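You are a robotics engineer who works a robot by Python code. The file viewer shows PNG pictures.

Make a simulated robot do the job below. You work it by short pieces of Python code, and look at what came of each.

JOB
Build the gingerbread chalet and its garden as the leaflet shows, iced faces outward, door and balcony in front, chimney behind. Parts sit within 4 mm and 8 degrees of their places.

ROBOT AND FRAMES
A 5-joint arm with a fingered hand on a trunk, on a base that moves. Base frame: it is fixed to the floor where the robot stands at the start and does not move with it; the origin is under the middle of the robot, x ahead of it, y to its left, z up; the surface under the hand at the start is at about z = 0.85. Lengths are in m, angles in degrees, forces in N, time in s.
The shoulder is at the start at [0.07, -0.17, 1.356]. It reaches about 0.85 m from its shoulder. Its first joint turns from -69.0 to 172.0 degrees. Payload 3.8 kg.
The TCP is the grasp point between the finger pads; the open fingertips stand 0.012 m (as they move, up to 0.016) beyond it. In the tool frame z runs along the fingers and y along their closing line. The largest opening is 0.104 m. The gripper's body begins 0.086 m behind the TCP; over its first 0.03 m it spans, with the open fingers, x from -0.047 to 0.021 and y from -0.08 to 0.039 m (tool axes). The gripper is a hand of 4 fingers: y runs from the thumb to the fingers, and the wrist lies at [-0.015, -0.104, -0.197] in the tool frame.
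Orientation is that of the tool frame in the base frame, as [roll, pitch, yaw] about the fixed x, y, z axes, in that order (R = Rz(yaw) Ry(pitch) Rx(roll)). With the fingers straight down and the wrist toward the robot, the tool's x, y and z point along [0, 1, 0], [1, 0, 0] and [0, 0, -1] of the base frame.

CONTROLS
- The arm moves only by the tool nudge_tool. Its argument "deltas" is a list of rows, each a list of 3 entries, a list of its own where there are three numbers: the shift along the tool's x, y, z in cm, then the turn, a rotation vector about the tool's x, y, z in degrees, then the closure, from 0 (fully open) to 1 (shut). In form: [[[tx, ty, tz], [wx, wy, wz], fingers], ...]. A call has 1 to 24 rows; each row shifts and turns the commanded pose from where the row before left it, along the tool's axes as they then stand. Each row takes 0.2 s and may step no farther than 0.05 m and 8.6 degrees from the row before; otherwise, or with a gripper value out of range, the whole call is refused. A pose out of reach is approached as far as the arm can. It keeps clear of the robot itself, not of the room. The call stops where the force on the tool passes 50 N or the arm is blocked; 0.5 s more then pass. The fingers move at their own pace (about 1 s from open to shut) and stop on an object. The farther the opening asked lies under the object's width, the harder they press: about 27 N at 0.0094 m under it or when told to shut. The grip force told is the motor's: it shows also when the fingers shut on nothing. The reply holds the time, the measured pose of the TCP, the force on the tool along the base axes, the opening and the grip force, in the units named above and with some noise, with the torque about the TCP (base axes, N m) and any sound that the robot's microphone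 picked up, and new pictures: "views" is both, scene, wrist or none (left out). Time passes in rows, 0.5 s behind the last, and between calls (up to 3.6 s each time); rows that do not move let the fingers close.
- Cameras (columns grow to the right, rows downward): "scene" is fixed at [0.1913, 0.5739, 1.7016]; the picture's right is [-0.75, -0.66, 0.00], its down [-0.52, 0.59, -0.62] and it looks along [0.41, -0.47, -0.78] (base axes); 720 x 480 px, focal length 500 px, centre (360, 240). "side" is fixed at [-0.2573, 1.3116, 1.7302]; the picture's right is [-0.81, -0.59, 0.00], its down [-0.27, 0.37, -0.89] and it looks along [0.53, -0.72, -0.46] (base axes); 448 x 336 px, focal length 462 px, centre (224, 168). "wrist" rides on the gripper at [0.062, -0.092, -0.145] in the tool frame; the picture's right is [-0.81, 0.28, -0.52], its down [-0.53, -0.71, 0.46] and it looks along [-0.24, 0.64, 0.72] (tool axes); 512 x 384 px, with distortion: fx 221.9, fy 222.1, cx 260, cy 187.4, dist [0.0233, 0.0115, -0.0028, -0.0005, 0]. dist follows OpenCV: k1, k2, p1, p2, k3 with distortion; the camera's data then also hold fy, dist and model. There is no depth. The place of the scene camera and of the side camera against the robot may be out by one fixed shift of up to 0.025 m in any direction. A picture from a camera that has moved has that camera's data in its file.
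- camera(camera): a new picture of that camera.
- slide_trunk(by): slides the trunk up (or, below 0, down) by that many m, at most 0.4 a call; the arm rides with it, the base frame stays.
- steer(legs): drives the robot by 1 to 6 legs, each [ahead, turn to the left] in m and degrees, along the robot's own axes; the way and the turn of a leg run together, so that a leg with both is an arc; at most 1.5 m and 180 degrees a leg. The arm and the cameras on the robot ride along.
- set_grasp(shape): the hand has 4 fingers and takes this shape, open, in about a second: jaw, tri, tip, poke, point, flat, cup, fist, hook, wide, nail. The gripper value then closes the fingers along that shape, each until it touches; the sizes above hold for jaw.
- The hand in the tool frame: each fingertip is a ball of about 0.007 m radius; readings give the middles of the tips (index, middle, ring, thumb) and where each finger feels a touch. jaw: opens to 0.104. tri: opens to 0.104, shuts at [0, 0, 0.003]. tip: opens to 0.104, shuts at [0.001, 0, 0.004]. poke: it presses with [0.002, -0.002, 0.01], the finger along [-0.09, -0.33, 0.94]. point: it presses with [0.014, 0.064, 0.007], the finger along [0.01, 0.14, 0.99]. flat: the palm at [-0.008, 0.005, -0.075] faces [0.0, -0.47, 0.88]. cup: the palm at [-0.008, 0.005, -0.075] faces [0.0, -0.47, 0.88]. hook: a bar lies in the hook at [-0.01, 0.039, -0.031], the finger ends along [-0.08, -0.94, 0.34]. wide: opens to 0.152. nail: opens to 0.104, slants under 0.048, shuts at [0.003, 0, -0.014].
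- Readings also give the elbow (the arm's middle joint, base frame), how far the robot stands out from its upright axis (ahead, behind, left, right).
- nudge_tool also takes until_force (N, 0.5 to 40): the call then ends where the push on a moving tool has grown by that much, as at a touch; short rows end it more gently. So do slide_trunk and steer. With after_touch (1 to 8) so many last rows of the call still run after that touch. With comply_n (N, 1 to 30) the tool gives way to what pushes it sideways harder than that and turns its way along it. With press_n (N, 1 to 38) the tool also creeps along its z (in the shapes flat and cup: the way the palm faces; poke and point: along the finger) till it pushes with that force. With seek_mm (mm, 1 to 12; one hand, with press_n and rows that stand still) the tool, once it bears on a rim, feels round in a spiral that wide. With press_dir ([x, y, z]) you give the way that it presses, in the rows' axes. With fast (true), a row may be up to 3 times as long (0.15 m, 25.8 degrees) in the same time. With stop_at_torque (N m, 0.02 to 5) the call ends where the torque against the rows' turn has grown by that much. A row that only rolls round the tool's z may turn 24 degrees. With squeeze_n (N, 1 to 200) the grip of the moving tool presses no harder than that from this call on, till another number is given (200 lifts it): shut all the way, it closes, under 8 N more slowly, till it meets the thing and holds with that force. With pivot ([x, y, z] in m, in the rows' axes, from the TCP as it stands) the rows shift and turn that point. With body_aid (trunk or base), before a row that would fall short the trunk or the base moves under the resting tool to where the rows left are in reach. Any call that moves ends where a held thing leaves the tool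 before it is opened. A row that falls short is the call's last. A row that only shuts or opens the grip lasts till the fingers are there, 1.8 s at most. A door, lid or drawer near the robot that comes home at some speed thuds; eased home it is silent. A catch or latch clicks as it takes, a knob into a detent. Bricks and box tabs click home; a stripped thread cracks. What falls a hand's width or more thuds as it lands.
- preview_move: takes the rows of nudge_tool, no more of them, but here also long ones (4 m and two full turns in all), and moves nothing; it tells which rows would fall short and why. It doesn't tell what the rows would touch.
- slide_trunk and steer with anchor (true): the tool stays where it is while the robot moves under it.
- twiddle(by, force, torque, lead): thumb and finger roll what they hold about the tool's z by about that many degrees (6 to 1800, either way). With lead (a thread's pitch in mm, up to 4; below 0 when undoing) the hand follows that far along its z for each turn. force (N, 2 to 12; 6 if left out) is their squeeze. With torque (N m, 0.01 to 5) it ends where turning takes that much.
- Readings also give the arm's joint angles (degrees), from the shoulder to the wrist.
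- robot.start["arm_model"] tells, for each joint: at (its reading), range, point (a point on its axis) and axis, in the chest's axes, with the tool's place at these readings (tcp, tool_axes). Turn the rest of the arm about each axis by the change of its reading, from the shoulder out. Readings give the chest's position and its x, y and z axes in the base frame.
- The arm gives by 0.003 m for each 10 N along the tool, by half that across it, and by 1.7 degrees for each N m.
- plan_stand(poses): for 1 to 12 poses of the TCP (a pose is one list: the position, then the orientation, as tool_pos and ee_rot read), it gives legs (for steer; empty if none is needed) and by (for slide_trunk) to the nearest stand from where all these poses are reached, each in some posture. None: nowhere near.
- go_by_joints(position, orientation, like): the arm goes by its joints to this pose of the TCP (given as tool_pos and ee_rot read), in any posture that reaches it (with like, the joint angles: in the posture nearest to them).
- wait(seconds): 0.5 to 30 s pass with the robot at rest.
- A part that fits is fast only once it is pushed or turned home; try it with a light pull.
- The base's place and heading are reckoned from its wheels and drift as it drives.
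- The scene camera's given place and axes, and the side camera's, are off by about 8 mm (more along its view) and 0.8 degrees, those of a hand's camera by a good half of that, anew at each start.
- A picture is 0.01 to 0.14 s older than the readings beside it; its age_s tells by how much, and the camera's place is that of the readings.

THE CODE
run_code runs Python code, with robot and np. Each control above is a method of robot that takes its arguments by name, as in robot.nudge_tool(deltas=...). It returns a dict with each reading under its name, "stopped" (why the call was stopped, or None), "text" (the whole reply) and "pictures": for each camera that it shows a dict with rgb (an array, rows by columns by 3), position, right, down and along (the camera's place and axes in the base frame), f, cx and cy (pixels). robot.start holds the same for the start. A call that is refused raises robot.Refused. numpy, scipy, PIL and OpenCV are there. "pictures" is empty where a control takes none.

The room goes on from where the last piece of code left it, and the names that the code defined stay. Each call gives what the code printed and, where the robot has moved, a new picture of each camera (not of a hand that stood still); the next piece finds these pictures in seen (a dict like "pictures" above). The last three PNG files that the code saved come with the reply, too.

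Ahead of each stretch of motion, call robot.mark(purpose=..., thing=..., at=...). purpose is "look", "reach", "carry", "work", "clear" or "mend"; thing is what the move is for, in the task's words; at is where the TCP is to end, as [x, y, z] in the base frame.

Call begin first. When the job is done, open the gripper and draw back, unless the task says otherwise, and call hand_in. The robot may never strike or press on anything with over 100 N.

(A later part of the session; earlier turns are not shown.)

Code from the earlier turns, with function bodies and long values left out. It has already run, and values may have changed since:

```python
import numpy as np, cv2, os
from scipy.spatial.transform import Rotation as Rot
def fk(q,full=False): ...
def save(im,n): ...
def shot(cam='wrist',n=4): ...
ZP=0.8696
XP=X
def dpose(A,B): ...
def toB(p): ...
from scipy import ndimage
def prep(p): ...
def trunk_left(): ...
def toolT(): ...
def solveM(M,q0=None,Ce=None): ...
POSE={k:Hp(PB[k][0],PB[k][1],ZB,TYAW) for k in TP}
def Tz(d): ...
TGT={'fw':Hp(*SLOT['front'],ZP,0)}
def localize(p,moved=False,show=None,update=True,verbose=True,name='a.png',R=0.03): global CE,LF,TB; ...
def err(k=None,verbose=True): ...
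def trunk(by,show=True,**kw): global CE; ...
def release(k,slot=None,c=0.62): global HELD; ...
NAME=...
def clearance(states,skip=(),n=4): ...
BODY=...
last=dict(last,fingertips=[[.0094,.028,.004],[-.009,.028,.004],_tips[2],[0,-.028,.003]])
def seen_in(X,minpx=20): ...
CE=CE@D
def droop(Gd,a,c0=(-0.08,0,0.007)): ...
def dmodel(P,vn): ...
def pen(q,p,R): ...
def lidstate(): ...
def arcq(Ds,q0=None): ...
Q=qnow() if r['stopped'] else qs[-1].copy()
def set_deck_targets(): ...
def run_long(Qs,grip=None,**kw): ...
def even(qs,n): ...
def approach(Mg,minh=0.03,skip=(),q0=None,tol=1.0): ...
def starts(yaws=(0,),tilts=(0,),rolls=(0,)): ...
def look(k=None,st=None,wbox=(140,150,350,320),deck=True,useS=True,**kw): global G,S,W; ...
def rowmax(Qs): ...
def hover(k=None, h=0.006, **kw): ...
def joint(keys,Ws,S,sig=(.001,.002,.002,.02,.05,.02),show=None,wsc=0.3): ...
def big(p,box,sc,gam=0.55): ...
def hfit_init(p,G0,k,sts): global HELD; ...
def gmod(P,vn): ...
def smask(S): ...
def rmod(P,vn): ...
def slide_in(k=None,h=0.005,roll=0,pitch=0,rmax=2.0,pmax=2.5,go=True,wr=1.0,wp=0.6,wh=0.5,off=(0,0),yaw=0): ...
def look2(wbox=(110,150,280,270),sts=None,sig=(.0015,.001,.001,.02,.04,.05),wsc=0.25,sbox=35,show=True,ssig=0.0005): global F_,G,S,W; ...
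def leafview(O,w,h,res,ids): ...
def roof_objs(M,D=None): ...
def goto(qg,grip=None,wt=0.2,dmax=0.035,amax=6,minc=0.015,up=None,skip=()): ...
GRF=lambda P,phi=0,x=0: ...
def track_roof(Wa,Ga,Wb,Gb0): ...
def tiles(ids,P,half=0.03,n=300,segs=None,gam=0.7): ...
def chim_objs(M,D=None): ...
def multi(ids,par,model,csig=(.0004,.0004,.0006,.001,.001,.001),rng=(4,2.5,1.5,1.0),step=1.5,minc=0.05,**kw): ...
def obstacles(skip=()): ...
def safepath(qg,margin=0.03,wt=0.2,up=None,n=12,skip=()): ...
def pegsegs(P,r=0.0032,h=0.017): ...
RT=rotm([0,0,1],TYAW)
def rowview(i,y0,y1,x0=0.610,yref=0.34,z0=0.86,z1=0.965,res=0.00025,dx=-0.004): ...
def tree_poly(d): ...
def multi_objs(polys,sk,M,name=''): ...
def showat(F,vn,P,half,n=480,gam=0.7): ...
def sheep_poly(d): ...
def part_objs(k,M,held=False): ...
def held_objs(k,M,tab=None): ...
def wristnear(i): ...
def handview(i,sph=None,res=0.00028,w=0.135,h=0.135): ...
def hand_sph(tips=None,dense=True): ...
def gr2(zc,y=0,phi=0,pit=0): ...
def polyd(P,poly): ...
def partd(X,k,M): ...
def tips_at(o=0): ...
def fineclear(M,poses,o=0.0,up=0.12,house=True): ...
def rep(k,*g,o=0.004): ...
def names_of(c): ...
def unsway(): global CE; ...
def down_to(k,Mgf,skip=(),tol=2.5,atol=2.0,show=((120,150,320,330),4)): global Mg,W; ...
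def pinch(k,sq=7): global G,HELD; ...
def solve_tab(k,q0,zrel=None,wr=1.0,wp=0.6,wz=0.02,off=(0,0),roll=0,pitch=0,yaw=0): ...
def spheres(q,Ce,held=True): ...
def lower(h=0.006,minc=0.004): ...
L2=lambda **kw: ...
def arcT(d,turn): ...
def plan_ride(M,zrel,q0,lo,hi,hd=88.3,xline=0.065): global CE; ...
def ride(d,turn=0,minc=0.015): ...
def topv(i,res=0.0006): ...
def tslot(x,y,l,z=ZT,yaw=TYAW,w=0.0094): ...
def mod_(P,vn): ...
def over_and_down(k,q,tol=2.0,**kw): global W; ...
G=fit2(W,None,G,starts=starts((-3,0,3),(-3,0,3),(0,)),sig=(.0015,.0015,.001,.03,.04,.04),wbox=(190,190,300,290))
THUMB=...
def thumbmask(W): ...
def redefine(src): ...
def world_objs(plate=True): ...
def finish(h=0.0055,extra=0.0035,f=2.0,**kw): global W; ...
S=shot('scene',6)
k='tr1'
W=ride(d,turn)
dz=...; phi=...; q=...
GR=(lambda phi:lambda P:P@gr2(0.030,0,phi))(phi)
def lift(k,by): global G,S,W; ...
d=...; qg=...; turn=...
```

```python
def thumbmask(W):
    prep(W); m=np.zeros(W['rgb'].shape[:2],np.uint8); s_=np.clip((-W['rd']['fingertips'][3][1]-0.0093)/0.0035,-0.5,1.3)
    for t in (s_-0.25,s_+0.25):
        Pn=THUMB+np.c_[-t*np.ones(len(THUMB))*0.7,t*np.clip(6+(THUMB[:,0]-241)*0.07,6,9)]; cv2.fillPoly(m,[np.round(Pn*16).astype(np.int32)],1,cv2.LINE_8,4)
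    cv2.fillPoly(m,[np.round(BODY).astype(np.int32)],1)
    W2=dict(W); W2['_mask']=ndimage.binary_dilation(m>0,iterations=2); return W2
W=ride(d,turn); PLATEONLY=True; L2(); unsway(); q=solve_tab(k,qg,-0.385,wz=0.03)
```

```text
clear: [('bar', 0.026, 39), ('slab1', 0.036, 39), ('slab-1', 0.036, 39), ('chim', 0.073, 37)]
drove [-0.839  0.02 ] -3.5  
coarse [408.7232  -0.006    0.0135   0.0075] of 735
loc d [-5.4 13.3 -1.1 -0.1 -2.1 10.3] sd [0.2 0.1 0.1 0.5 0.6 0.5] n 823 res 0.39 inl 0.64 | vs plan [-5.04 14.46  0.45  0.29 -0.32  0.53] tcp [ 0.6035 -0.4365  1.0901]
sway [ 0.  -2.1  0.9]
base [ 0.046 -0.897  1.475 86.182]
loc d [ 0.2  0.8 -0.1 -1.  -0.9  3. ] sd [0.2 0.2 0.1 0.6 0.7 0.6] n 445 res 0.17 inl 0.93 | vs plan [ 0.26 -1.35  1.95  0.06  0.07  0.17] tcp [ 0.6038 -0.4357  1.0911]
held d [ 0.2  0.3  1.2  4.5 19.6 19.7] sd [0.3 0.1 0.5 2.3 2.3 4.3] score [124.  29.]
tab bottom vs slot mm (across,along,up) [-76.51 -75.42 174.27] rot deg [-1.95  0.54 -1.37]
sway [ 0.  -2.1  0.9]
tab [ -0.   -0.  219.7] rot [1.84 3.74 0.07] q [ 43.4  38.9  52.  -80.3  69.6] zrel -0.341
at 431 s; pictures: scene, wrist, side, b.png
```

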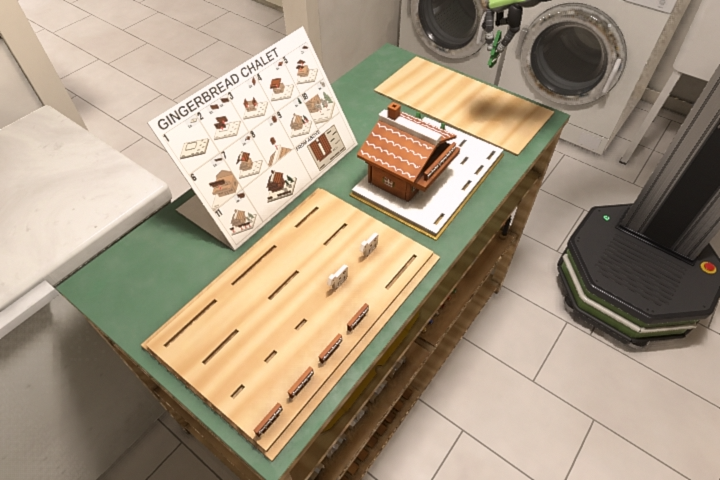

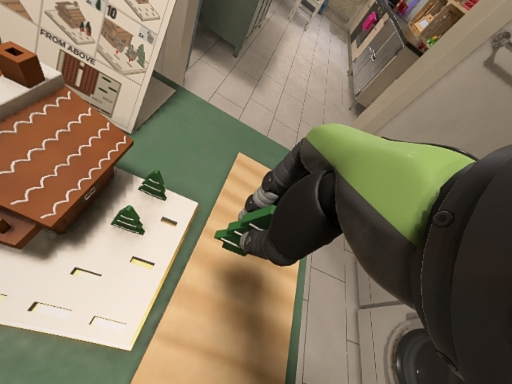

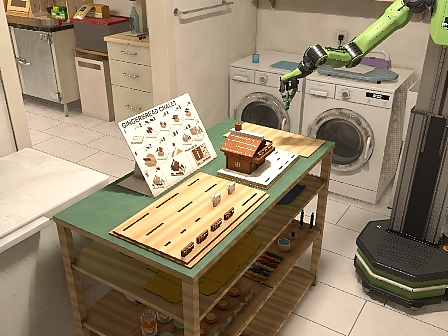

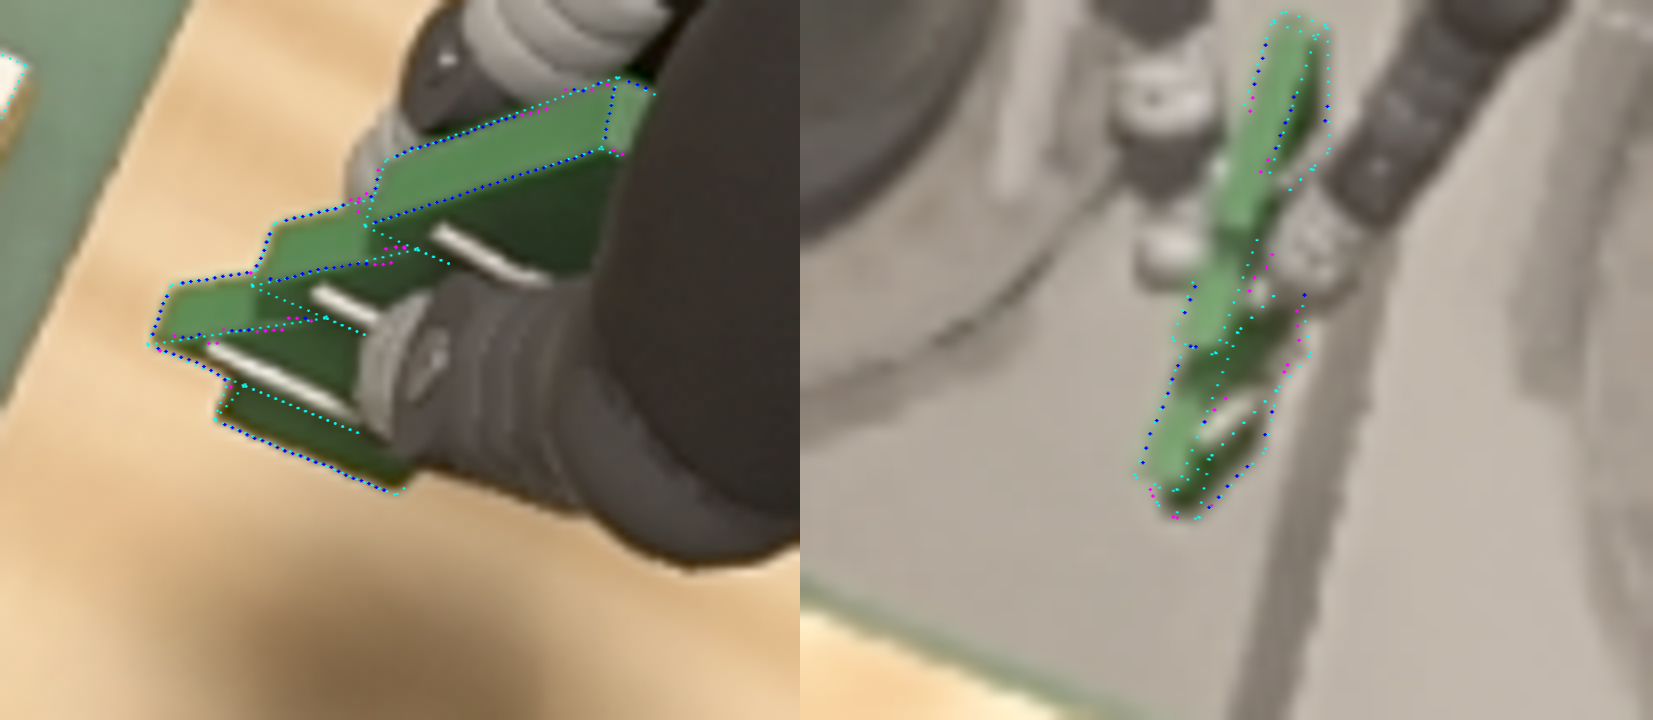

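```python
for z in (-0.32,-0.28,-0.24): q=solve_tab(k,qg,z,wz=0.2,wr=0.7,wp=0.7)
```

```text
tab [ -0.   -0.  241.1] rot [2.68 2.13 0.05] q [ 42.2  39.8  57.5 -83.5  70.2] zrel -0.319
tab [ -0.   -0.  280.6] rot [2.58 1.84 0.05] q [ 44.7  40.9  60.9 -88.7  68.2] zrel -0.280
tab [ -0.  -0. 320.] rot [2.91 1.82 0.05] q [ 47.8  41.9  63.4 -93.3  66.1] zrel -0.241
at 431 s; pictures: none, as the robot has not moved
```

```python
q=solve_tab(k,qg,-0.31,wz=0.2,wr=0.8,wp=0.65); goto(q,dmax=0.025,amax=4); W=shot(); localize(W); tb,r=err()
if np.abs(tb[:2]).max()<0.004: lower(0.008); L2()
```

```text
tab [ -0.  -0. 251.] rot [2.24 2.52 0.05] q [ 43.5  40.   57.4 -84.9  69.1] zrel -0.310
clear: [('tr2', 0.138, 0), ('tr3', 0.162, 3), ('slab-1', 0.168, 1), ('chim', 0.171, 8)]
arm 8 rows; joints-cmd [-0.1  0.   0.1  0.1  0.1] F [0.5, 0.0, 0.3] gap 0.0029 
loc d [ 0.2 -0.3 -0.7 -1.5  0.6 -4.1] sd [0.2 0.2 0.2 0.6 0.6 0.4] n 279 res 0.20 inl 0.83 | vs plan [-0.1   1.4  -1.5   0.1  -0.05 -0.15] tcp [ 0.6818 -0.3623  1.1661]
tab bottom vs slot mm (across,along,up) [ -0.05   1.49 249.49] rot deg [ 2.35  2.47 -0.09]
clear: [('table', 0.007, 24), ('tr3', 0.009, 24), ('tr2', 0.021, 24), ('slab-1', 0.064, 17)]
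trunk -0.2415 F [0.5, -0.4, 0.2] M [-0.01, -0.01, -0.03] gap 0.0037 up left 0.25  
loc d [-0.3 -0.9  0.1  0.6  1.   2.1] sd [0.1 0.1 0.1 0.5 1.2 0.6] n 253 res 0.09 inl 0.91 | vs plan [-0.83 -0.09  1.75  0.12  0.07  0.14] tcp [ 0.681  -0.3624  0.9263]
held d [-0.4 -0.6  0.7 11.1 -9.6  5.4] sd [0.4 0.1 0.6 2.7 2.6 4.5] score [122.  12.]
tab bottom vs slot mm (across,along,up) [-0.9   1.35 10.43] rot deg [3.12 1.98 0.33]
at 437 s; pictures: scene, wrist, side, b.png
```

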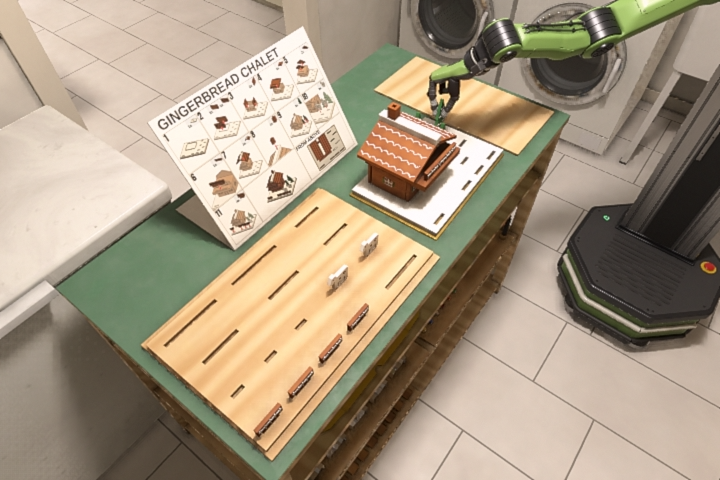

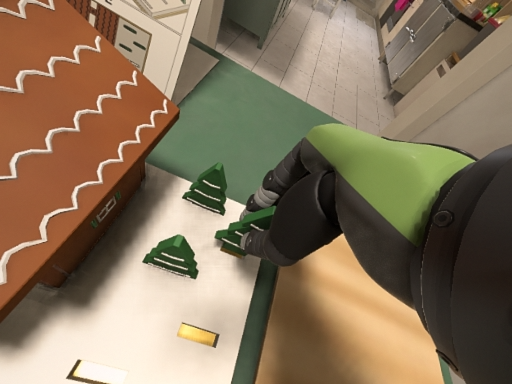

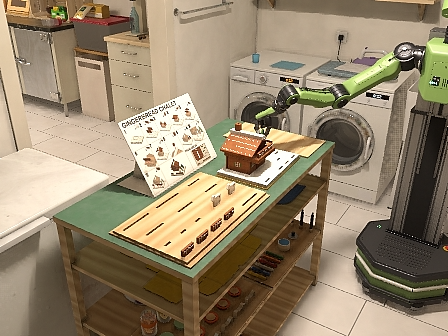

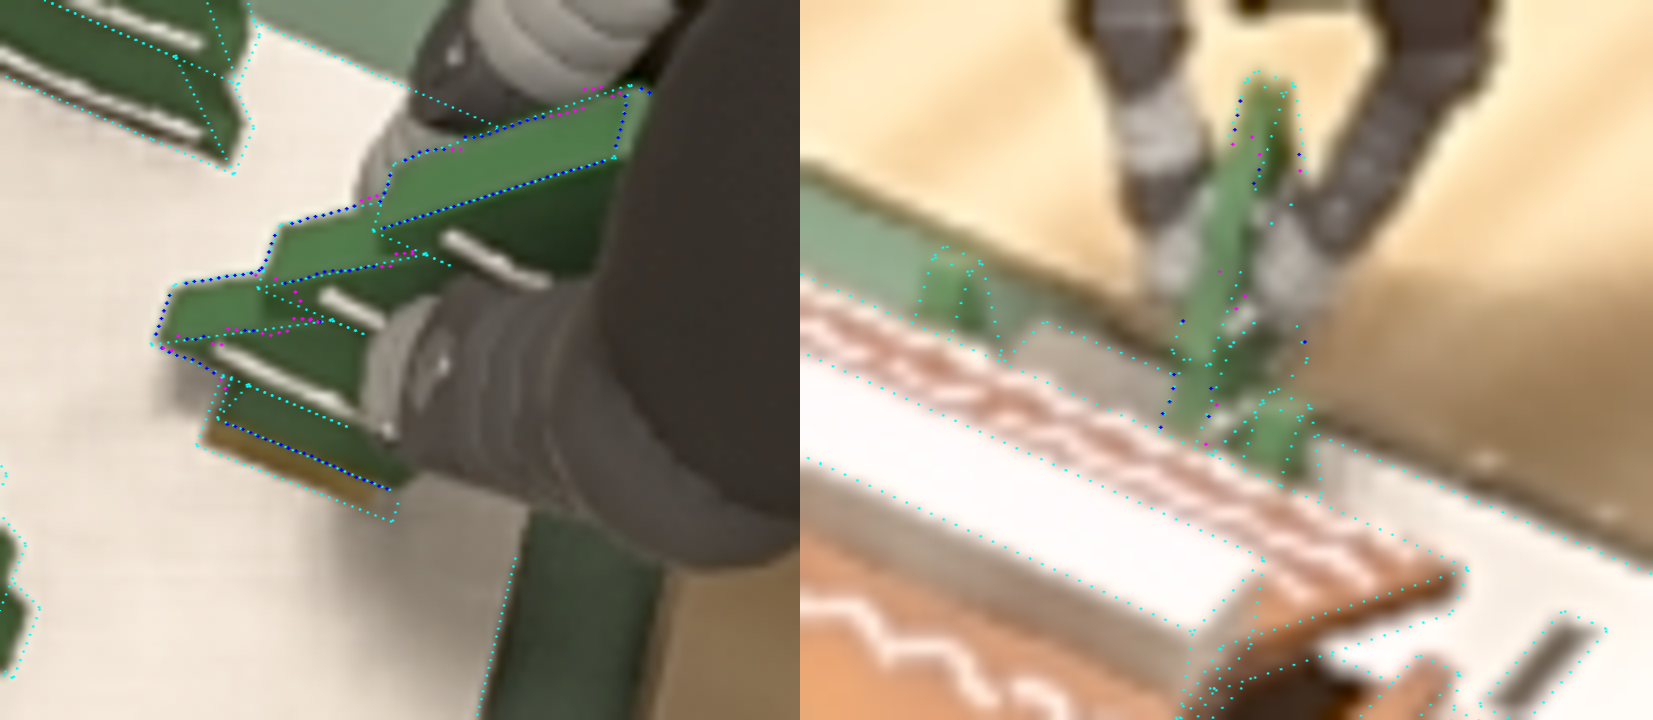

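```python
finish(h=0.006,roll=2.3,pitch=2.0,off=(0.0001,0.0002))
```

```text
slide_in -> [0.1 0.2 6. ] [2.65 2.69 0.  ] [ 44.1  39.8  55.5 -84.2  69. ]
arm 3 rows; joints-cmd [-0.1  0.   0.  -0.1 -0.3] F [-0.3, -0.6, -0.2] gap 0.0037 
loc d [-0.5  0.8  0.8  2.7  0.5  2.6] sd [0.1 0.1 0.1 0.4 1.2 0.7] n 249 res 0.12 inl 0.93 | vs plan [ 0.26 -0.83 -0.32 -0.25  0.02  0.26] tcp [ 0.6828 -0.364   0.9216]
tab bottom vs slot mm (across,along,up) [ 0.34 -0.85  5.69] rot deg [2.39 2.71 0.26]
trunk -0.0211 F [-1.0, 0.3, 1.3] M [0.02, 0.02, -0.02] gap 0.0025 up left 0.267 STOP after -0.0184: the force on the tool changed by as much as was asked; the c 
loc d [ 1.  -0.1  0.2  2.4  0.3  0.9] sd [0.1 0.1 0.1 1.3 1.2 0.6] n 235 res 0.13 inl 0.94 | vs plan [ 0.37  0.98  0.84  0.19 -0.04  0.11] tcp [ 0.6832 -0.363   0.904 ]
tab bottom vs slot mm (across,along,up) [  0.73   0.28 -11.87] rot deg [2.58 2.68 0.37]
at 441 s; pictures: scene, wrist, side, b.png
```

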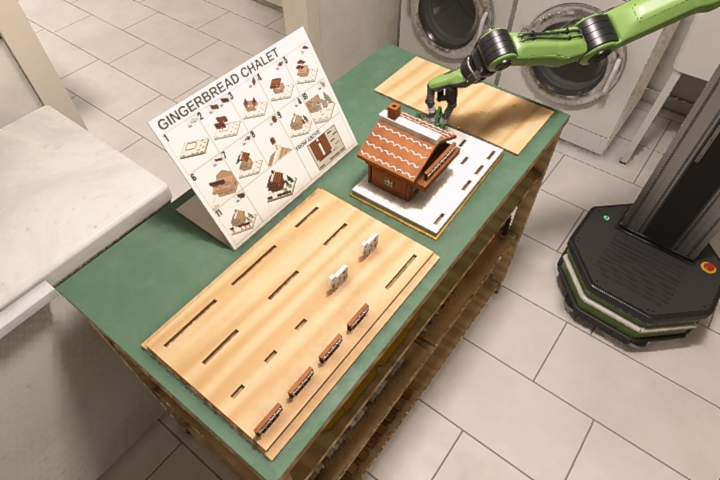

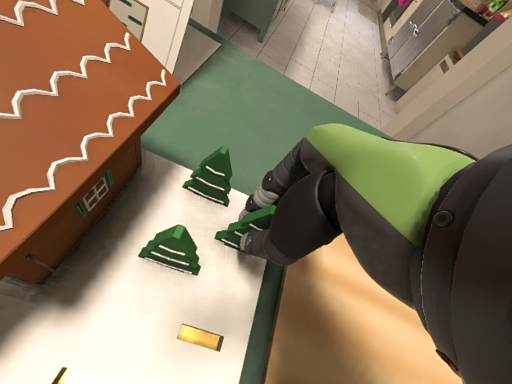

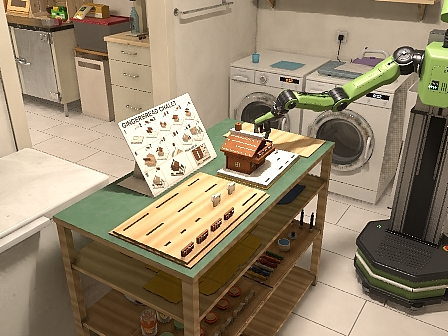

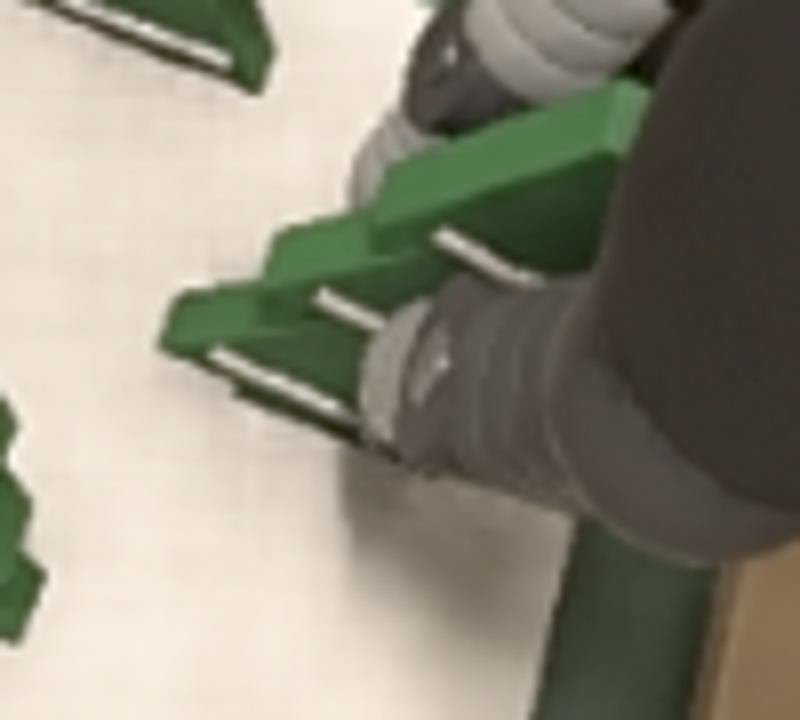

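```python
release(k,'t2',0.72); W0=shot(); localize(W0); trunk(0.175); W=shot(); localize(W); S=shot('scene',6)
for k_ in ('tr3','tr2'): POSE[k_][2,3]=ZP
o_=joint(['tr1','tr2','tr3'],[W0,W],S,sig=(.001,.0015,.001,.02,.08,.03)); POSE.update(o_)
```

```text
grip 0.72 gap 0.028 Fg 0.1 F [0.05, 0.07, 0.38] M [0.02, -0.05, -0.01] touch None  
loc d [-0.1  0.6  0.6  2.4  0.2 -0.1] sd [0.1 0.1 0.1 1.3 1.2 0.7] n 211 res 0.12 inl 0.95 | vs plan [-0.11  0.43 -0.46  0.05  0.06  0.03] tcp [ 0.6831 -0.3626  0.9036]
trunk 0.1750 F [-0.3, -0.4, 0.0] M [0.02, -0.01, 0.02] gap 0.028 up left 0.092  
loc d [ 0.5 -0.5 -0.4  0.   1.6 -4.7] sd [0.2 0.2 0.1 1.  1.1 0.7] n 272 res 0.26 inl 0.89 | vs plan [ 0.09 -0.51 -2.37 -0.22  0.05 -0.23] tcp [ 0.6832 -0.3631  1.0762]
tr1 vs target [ 0.58 -1.27 -0.83 -0.13 -0.23  0.46] sd [0.2 0.1 0.4 2.1 2.8 7.1]
tr2 vs target [ 0.17 -0.25 -2.03  0.16 -0.06  1.81] sd [0.1 0.1 0.2 1.  1.3 2.1]
tr3 vs target [-0.25  1.   -0.4   0.24 -0.16  0.39] sd [0.2 0.1 0.2 1.3 2.1 4.7]
at 446 s; pictures: scene, wrist, side
```

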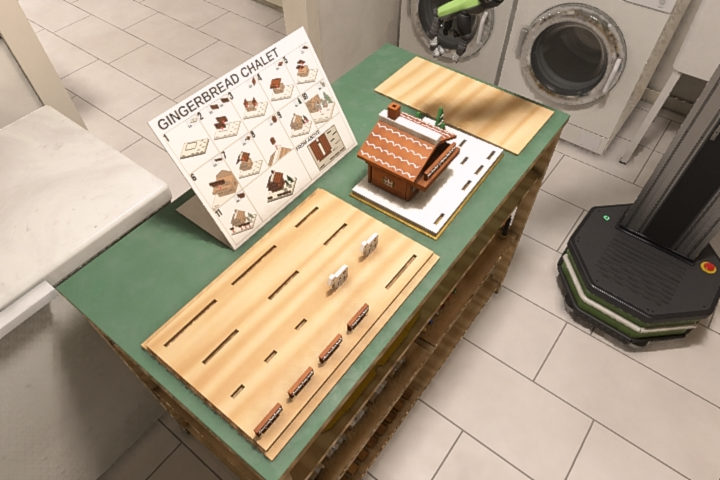

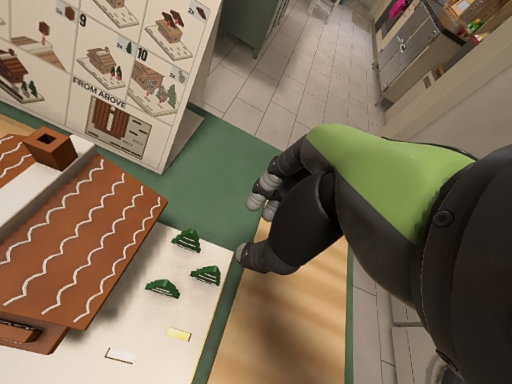

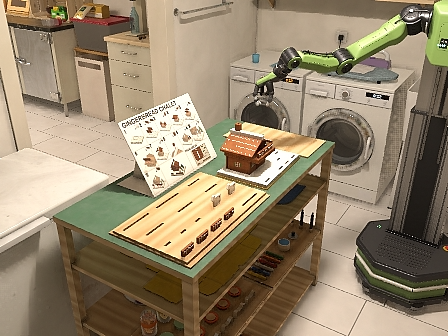

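```python
a_,b_,c_=XP['leafTL'],XP['leafTR'],XP['leafBL']; ex=(b_-a_)/np.linalg.norm(b_-a_); ey=c_-a_; ey-=ex*(ey@ex); ey/=np.linalg.norm(ey)
print(np.linalg.norm(b_-a_),np.linalg.norm(c_-a_))
O=a_+ex*0.25+ey*0.115
X=np.array([O+ex*u+ey*v for u in(0.02,0.09,0.16) for v in(0.02,0.09,0.16)]); c=sorted([(d,i) for i,o,d in seen_in(X) if o>0.75])[:14]; print(c)
im=leafview(O,0.18,0.19,0.00015,[i for d,i in c][:10]); save(im,'a.png')
ex,ey=RT[:,0],RT[:,1]
```

```text
0.41143798748502214 0.3000220863074627
[(np.float64(0.27), 191), (np.float64(0.27), 193), (np.float64(0.28), 22), (np.float64(0.28), 126), (np.float64(0.28), 127), (np.float64(0.29), 56), (np.float64(0.29), 124), (np.float64(0.3), 13), (np.float64(0.31), 122), (np.float64(0.31), 214), (np.float64(0.31), 216), (np.float64(0.32), 15), (np.float64(0.32), 16), (np.float64(0.32), 129)]
2 of 10
at 446 s; pictures: a.png
```

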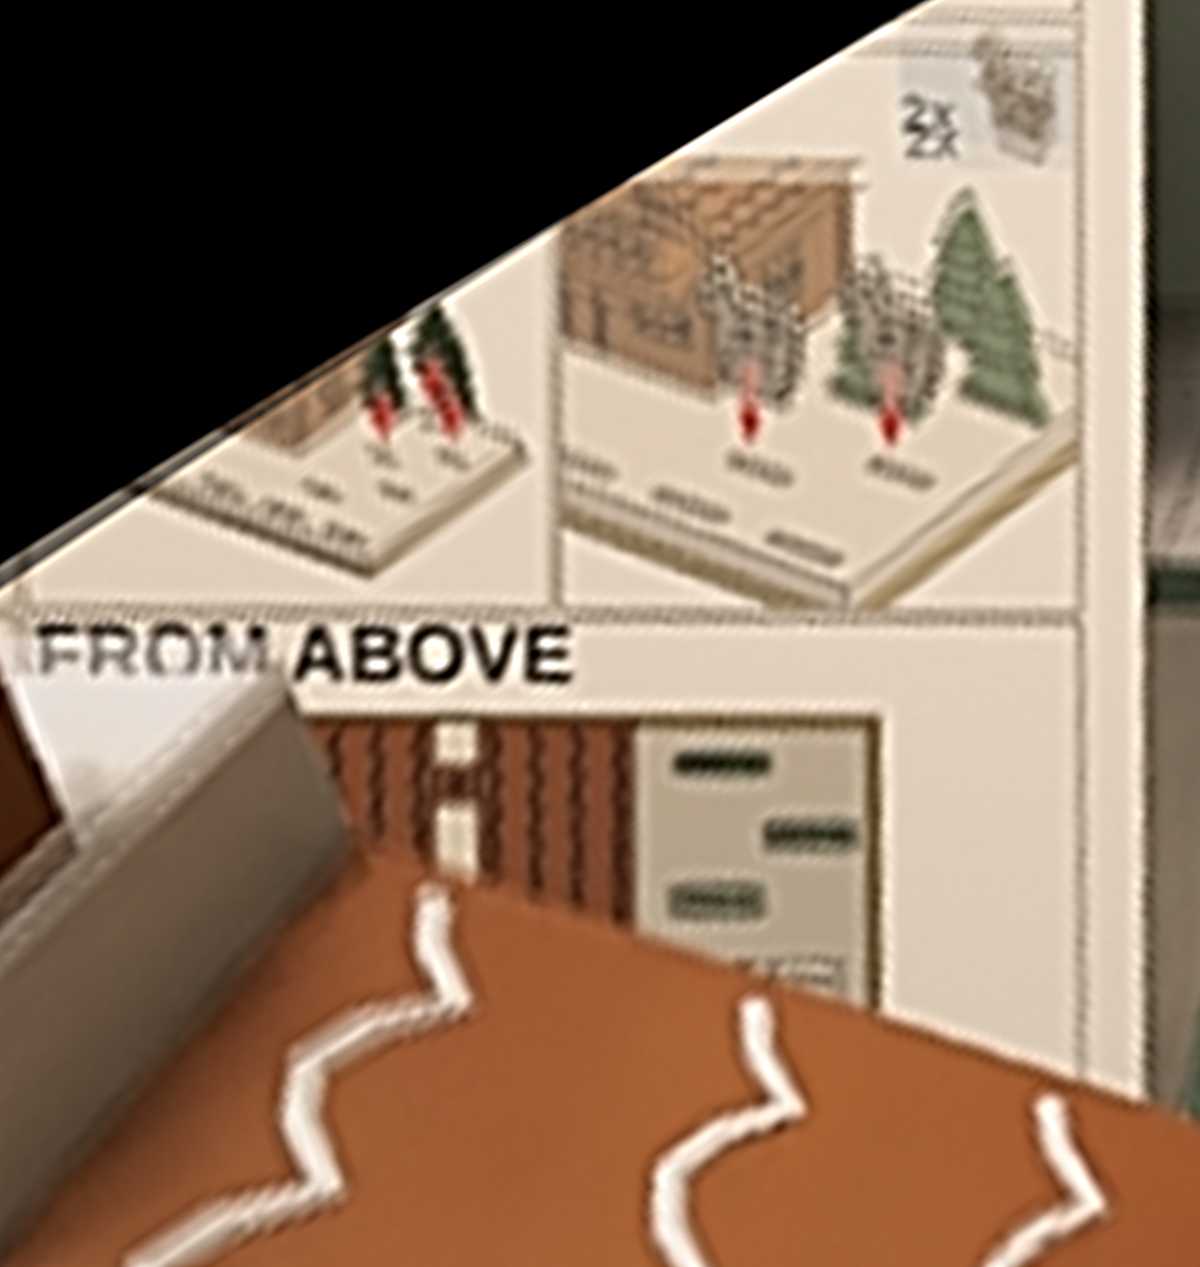

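```python
GR=lambda P:P@gr2(0.023,-0.001,9)
k='sh2'; d,turn,qg=plan_ride(GR(POSE[k]),-0.38,np.array([16,37,91,-96,84.]),0.44,0.53)
C_=CE@arcT(d,turn); q_,dz_=solveM(GR(POSE[k]),qg,C_); clearance([(q_,Tz(dz_)@C_)],(k,),6)
robot.mark(purpose='reach',thing=NAME[k],at=toB(GR(POSE[k])[:3,3])); PLATEONLY=False
W=ride(d,turn); q,dz=solveM(GR(POSE[k]),qg); print(q.round(1),dz,fk(q)[0],trunk_left())
```

```text
drive -0.000 q [ 18.  37.  87. -94.  84.] zrel -0.383 xrel 0.508 yrel -0.507
leg 0.455 1.2 ends [ 0.073 -0.442  1.394 87.536]
clear: [('table', 0.015, 0), ('sh1', 0.068, 0), ('slab1', 0.074, 0), ('bar', 0.081, 0), ('slab-1', 0.084, 0), ('rail', 0.086, 0)]
clear: [('chim', 0.019, 12), ('bar', 0.048, 12), ('slab1', 0.057, 12), ('slab-1', 0.057, 12)]
drove [0.453 0.   ] 0.9  
coarse [357.4163  -0.006   -0.0045   0.0075] of 741
loc d [-6.2 -4.  -0.1 -1.1  0.8  4.2] sd [0.2 0.1 0.1 0.6 1.  0.2] n 520 res 0.17 inl 0.93 | vs plan [-6.83 -3.06  2.38  0.05 -0.15  0.27] tcp [0.6972 0.0958 1.0789]
sway [-0.1 -1.5  0.8]
base [ 0.072 -0.448  1.394 87.418]
[ 20.8  37.5  87.5 -96.5  82.5] -0.13067284830639814 [ 0.5154 -0.5057 -0.3648] [-0.848, 0.092]
at 448 s; pictures: scene, wrist, side
```

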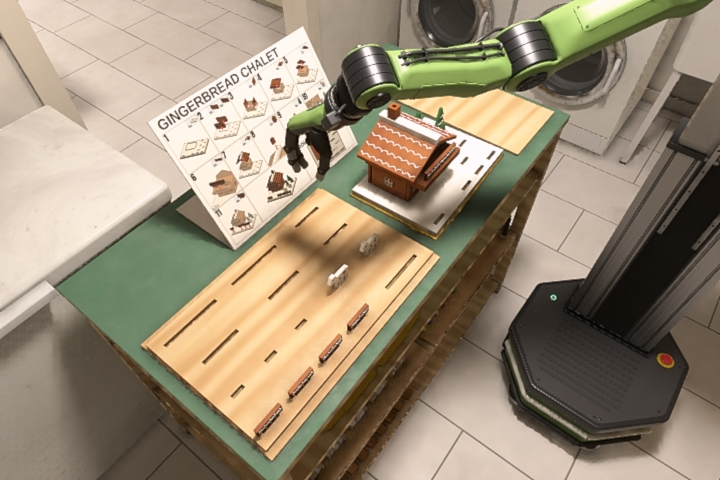

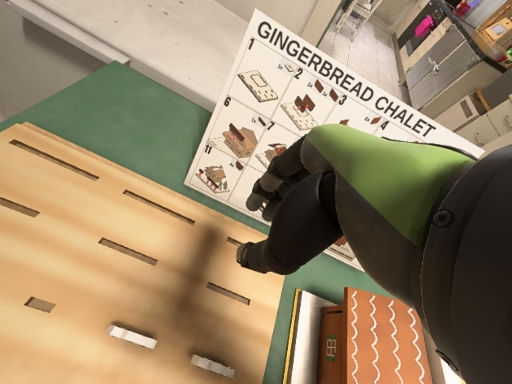

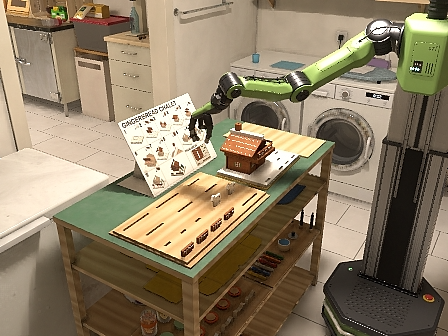

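```python
over_and_down(k,q)
```

```text
clear: [('sh2', 0.104, 7), ('sh1', 0.128, 7), ('slab1', 0.129, 7), ('table', 0.146, 7)]
arm 7 rows; joints-cmd [-0.1 -0.1  0.1 -0.1 -0.1] F [0.3, -0.1, -1.0] gap 0.028 
loc d [ 0.1 -0.4 -0.1  0.   1.5 -1. ] sd [0.1 0.1 0.1 0.5 0.5 0.2] n 935 res 0.25 inl 0.83 | vs plan [-0.75 -1.24 -0.21 -0.02  0.14 -0.01] tcp [0.6    0.043  1.0283]
sh2 moved [-0.1  0.2 -0.1 -0.1  0.1  0.7] sd [0.2 0.1 0.6 2.8 2.9 3.6] n 48 res 0.20
off [   0.63    1.42 -130.58    0.02   -0.13    0.05]
sh2 moved [-0.2  0.2 -0.1  0.1 -0.  -0.2] sd [0.2 0.1 0.6 2.8 2.9 3.6] n 48 res 0.19
to grasp [   0.6     1.43 -130.6     0.03   -0.14   -0.  ]
clear: [('table', 0.015, 5), ('sh1', 0.069, 5), ('slab1', 0.073, 5), ('bar', 0.078, 5)]
trunk -0.1306 F [-1.0, -0.1, 0.6] M [0.0, -0.01, -0.02] gap 0.028 up left 0.223  
loc d [-0.3  0.4 -0.6 -0.9  1.5  2.1] sd [0.  0.  0.  0.3 0.3 0.3] n 742 res 0.16 inl 0.88 | vs plan [ 0.17  0.2   0.21  0.03 -0.08  0.07] tcp [0.6002 0.0432 0.8979]
sh2 moved [-0.1  0.1 -0.1  0.9 -0.7 -2.7] sd [0.3 0.1 0.5 2.7 5.2 3.6] n 54 res 0.13
at grasp [ 0.49  1.09 -0.15  0.04 -0.1  -0.22]
at 452 s; pictures: scene, wrist, side, c.png
```

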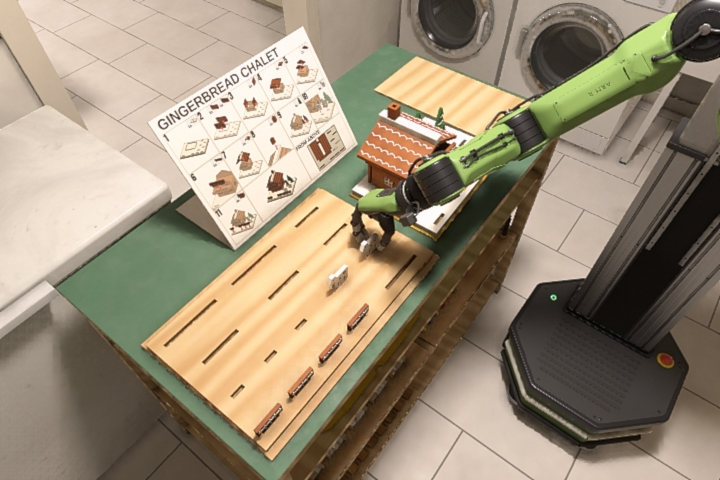

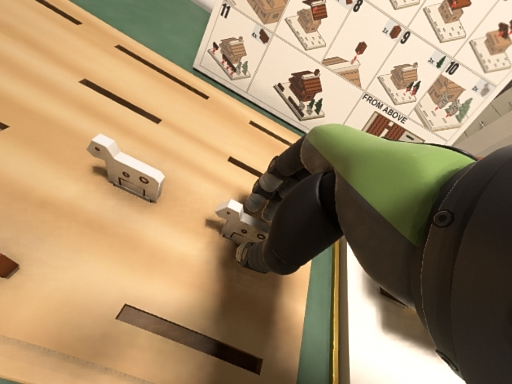

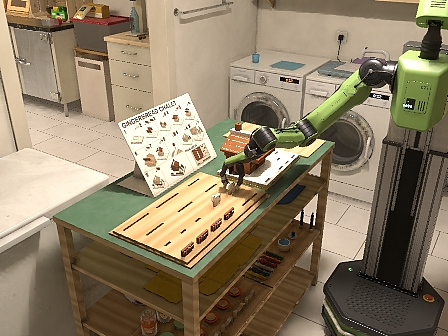

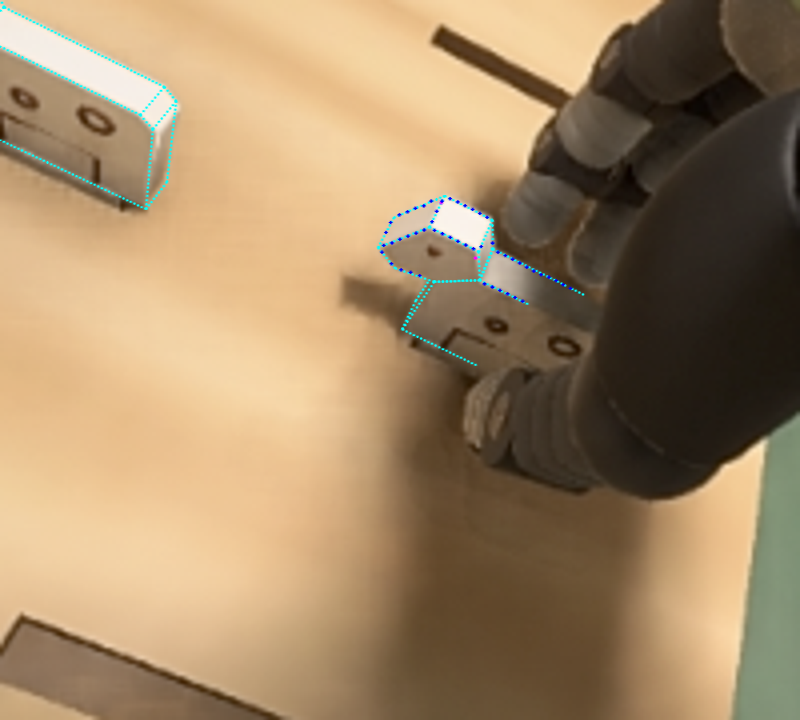

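```python
if pinch(k):
    lift(k,0.18); Mt=TGT[k]@np.linalg.inv(G); d,turn,qg=plan_ride(Mt,-0.42,np.array([10,38,92,-92,88.]),0.40,0.55)
    print(fineclear(Mt,{a:POSE[a] for a in('tr3','tr2','tr1')},0.009)[0][:3])
```

```text
grip 1.0 gap 0.0013 Fg 7.2 F [0.23, 0.25, 0.1] M [-0.03, -0.03, 0.02] touch [[0.0093, 0.0013, 0.005], [-0.0099, 0.003, 0.0042], None, [0.0, -0.006, 0.0035]]  
[[0.0091, 0.0066, 0.0049], [-0.009, 0.0083, 0.004], [-0.0251, -0.0078, -0.0579], [-0.0001, -0.0111, 0.0036]]
trunk 0.1800 F [-0.3, 1.0, 0.3] M [0.02, -0.01, 0.01] gap 0.0017 up left 0.043  
touch [[0.0092, 0.0014, 0.0052], [-0.0094, 0.0029, 0.0041], None, [-0.0007, -0.005, 0.0031]]
loc d [ 0.7  0.7 -0.8 -2.2 -0.7 -1.4] sd [0.1 0.1 0.1 0.3 0.5 0.2] n 873 res 0.29 inl 0.81 | vs plan [ 0.01  0.73 -1.65 -0.08 -0.02 -0.06] tcp [0.6002 0.0439 1.0763]
held d [ -1.    0.3   1.1 -32.9   6.  108.5] sd [0.3 0.1 0.6 5.7 2.7 4.5] score [101.  23.]
tab bottom vs slot mm (across,along,up) [ 28.26 347.94 169.04] rot deg [-1.91  0.32  3.94]
part rot [-1.9  0.3  3.9]
drive -0.000 q [  8.  38.  93. -93.  94.] zrel -0.420 xrel 0.468 yrel -0.493
leg -0.302 0 ends [ 0.058 -0.748  1.444 87.33 ]
[('slab-1', np.float64(0.02116159756584295)), ('tr2', np.float64(0.021375164884051487)), ('deck', np.float64(0.038493149952020446))]
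at 456 s; pictures: scene, wrist, side, b.png
```

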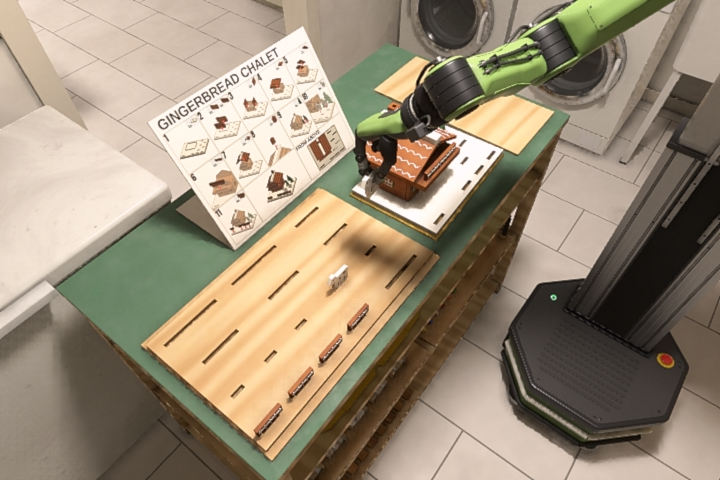

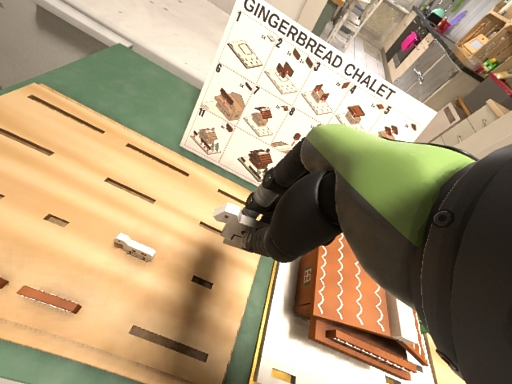

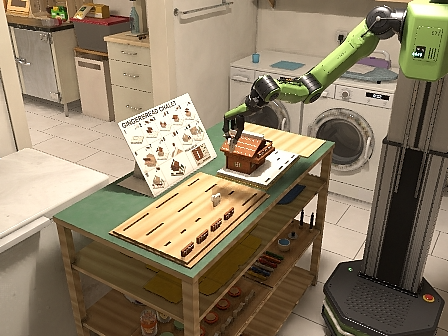

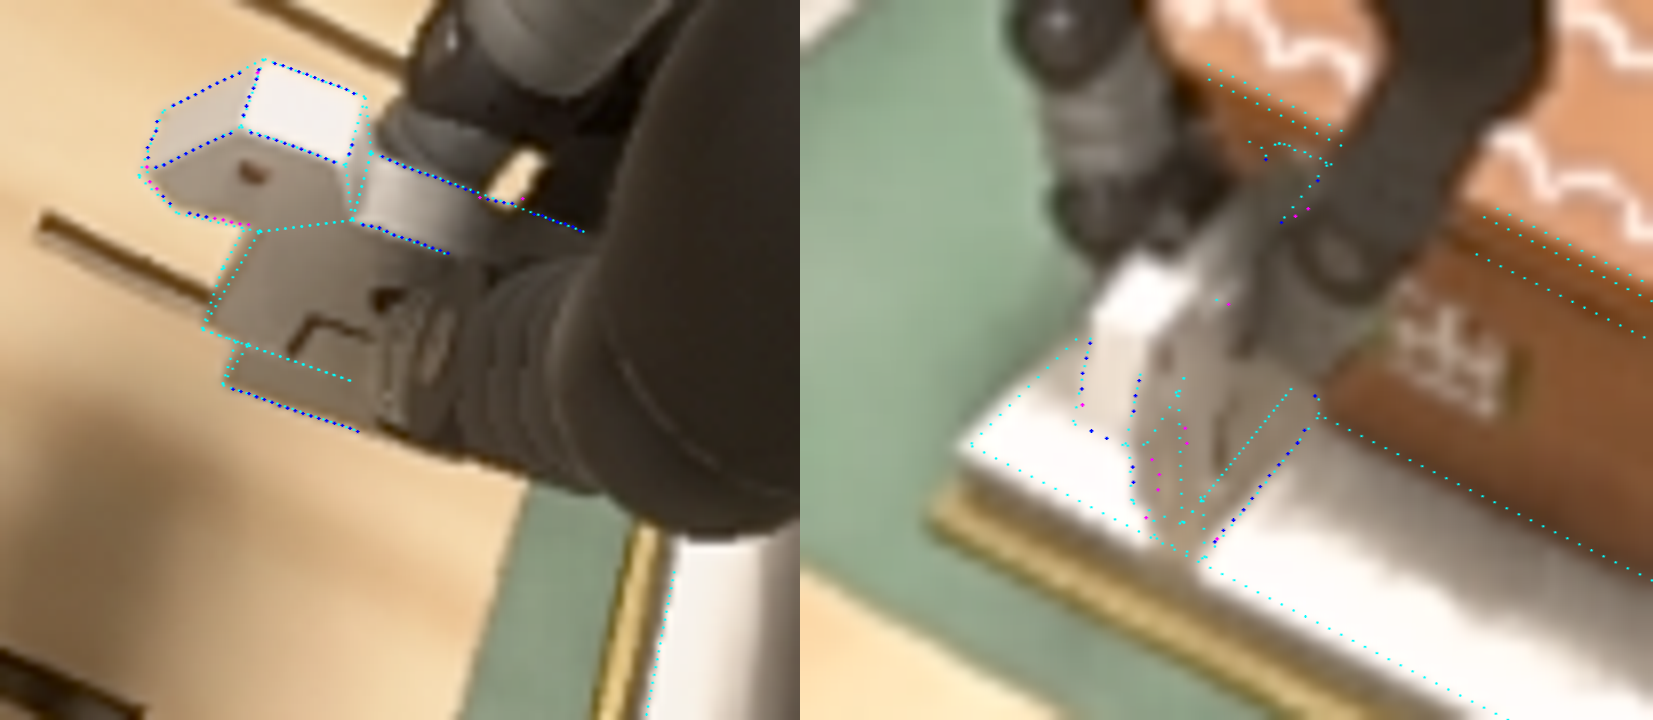

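```python
W=ride(d,turn); PLATEONLY=True; L2(); unsway(); q=solve_tab(k,qg,-0.42,wz=0.02); print(clearance([(x,CE) for x in np.linspace(Q,q,8)]))
```

```text
clear: [('bar', 0.025, 15), ('slab1', 0.034, 15), ('slab-1', 0.034, 15), ('rail', 0.074, 12)]
drove [-0.312 -0.   ] -0.3  
coarse [528.7521  -0.0045   0.006    0.0075] of 1133
loc d [-4.   6.9 -0.1  0.8 -1.1  7.7] sd [0.1 0.1 0.1 0.2 0.3 0.2] n 1244 res 0.22 inl 0.78 | vs plan [-3.15  5.8  -0.15  0.13 -0.05  0.42] tcp [ 0.5857 -0.2649  1.077 ]
sway [-0.   0.6 -0.2]
base [ 0.058 -0.758  1.442 87.403]
loc d [0.2 0.1 0.1 0.7 0.  0.1] sd [0.2 0.1 0.1 0.3 0.8 0.2] n 634 res 0.19 inl 0.81 | vs plan [ 0.18  0.66 -0.07 -0.04  0.07  0.  ] tcp [ 0.586  -0.2648  1.0772]
held d [ -0.5   0.1   0.5  15.2 -20.1 -21.6] sd [0.3 0.1 0.5 5.  2.6 3.8] score [103.  27.]
tab bottom vs slot mm (across,along,up) [ 14.29  39.94 170.46] rot deg [-0.88 -0.81  2.79]
sway [-0.   0.6 -0.2]
tab [ -0.    0.  108.5] rot [-0.02 -0.18 -0.  ] q [ 10.   36.7  90.4 -92.   91.7] zrel -0.428
clear: [('slab-1', 0.028, 7), ('rail', 0.047, 5), ('deck', 0.048, 7), ('bar', 0.063, 0)]
0.028467512338220535
at 459 s; pictures: scene, wrist, side, b.png
```

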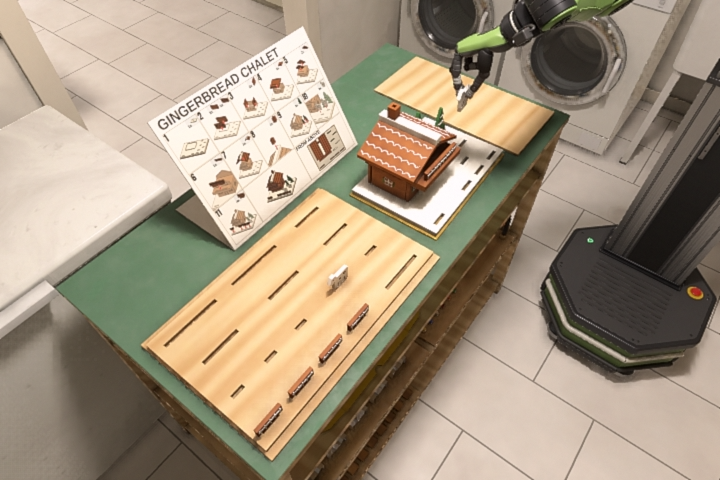

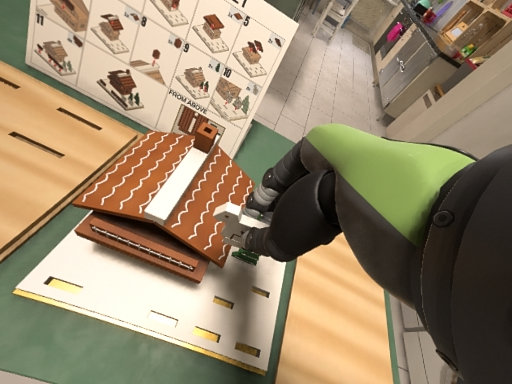

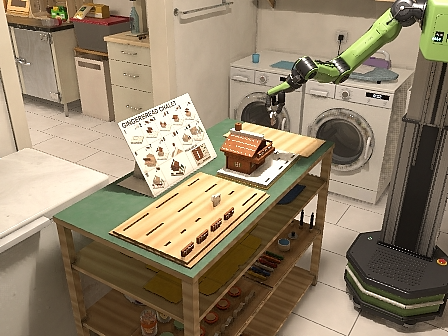

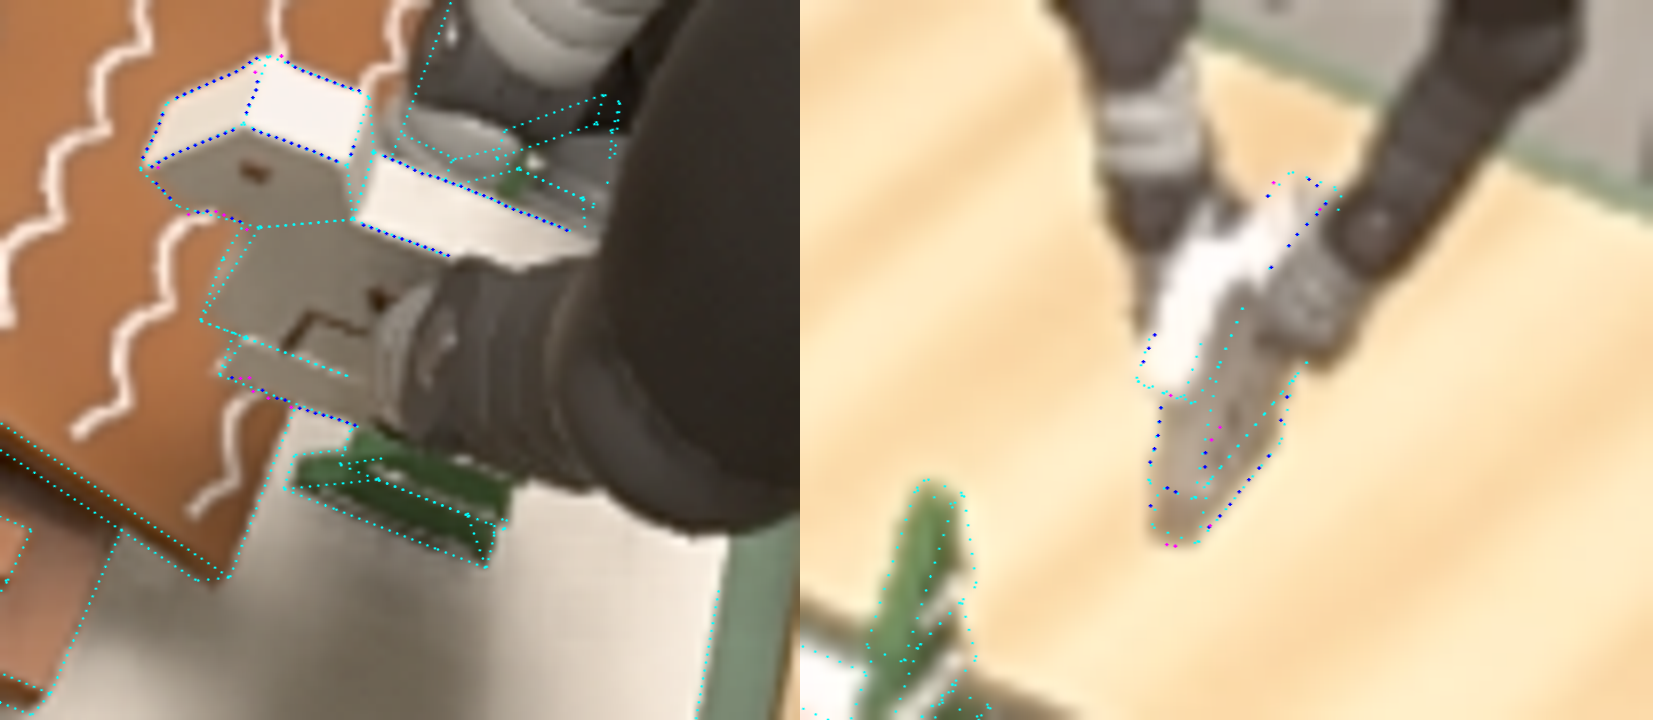

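```python
def over_slot(q,h=0.008,minc=0.012,tol=0.003):
    global W
    goto(q,dmax=0.02,amax=4,minc=minc); W=shot(); localize(W); tb,r=err()
    if np.abs(tb[:2]).max()<tol: lower(h); L2(); return True
over_slot(q)
```

```text
clear: [('slab-1', 0.028, 7), ('deck', 0.048, 7), ('rail', 0.05, 7), ('bar', 0.063, 0)]
arm 7 rows; joints-cmd [-0.2  0.   0.3 -0.   0. ] F [-0.1, -0.3, -0.7] gap 0.0014 
loc d [ 0.3 -0.2  0.1 -1.2 -0.2 -0.3] sd [0.1 0.1 0.1 0.3 0.7 0.3] n 542 res 0.17 inl 0.95 | vs plan [-1.15 -0.31 -0.48 -0.11 -0.07  0.1 ] tcp [ 0.5708 -0.3057  1.0148]
tab bottom vs slot mm (across,along,up) [ -1.11  -0.39 108.06] rot deg [-0.14 -0.25  0.1 ]
clear: [('table', 0.008, 24), ('slab-1', 0.014, 14), ('deck', 0.017, 18), ('tr2', 0.027, 24)]
trunk -0.1001 F [-0.1, 0.3, -0.2] M [0.01, -0.01, 0.04] gap 0.0014 up left 0.143  
loc d [ 0.3 -0.  -0.   1.9  1.7  0.4] sd [0.  0.1 0.1 1.1 0.6 0.5] n 439 res 0.17 inl 0.98 | vs plan [-0.55 -0.04  2.11  0.28  0.05  0.05] tcp [ 0.5702 -0.3058  0.9168]
held d [ 0.5 -0.1 -1.   2.1 -2.4 -3.3] sd [0.3 0.1 0.6 5.4 3.  4.2] score [94. 12.]
tab bottom vs slot mm (across,along,up) [-1.06 -0.26  9.12] rot deg [ 0.26 -0.33 -0.05]
at 462 s; pictures: scene, wrist, side, b.png
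```

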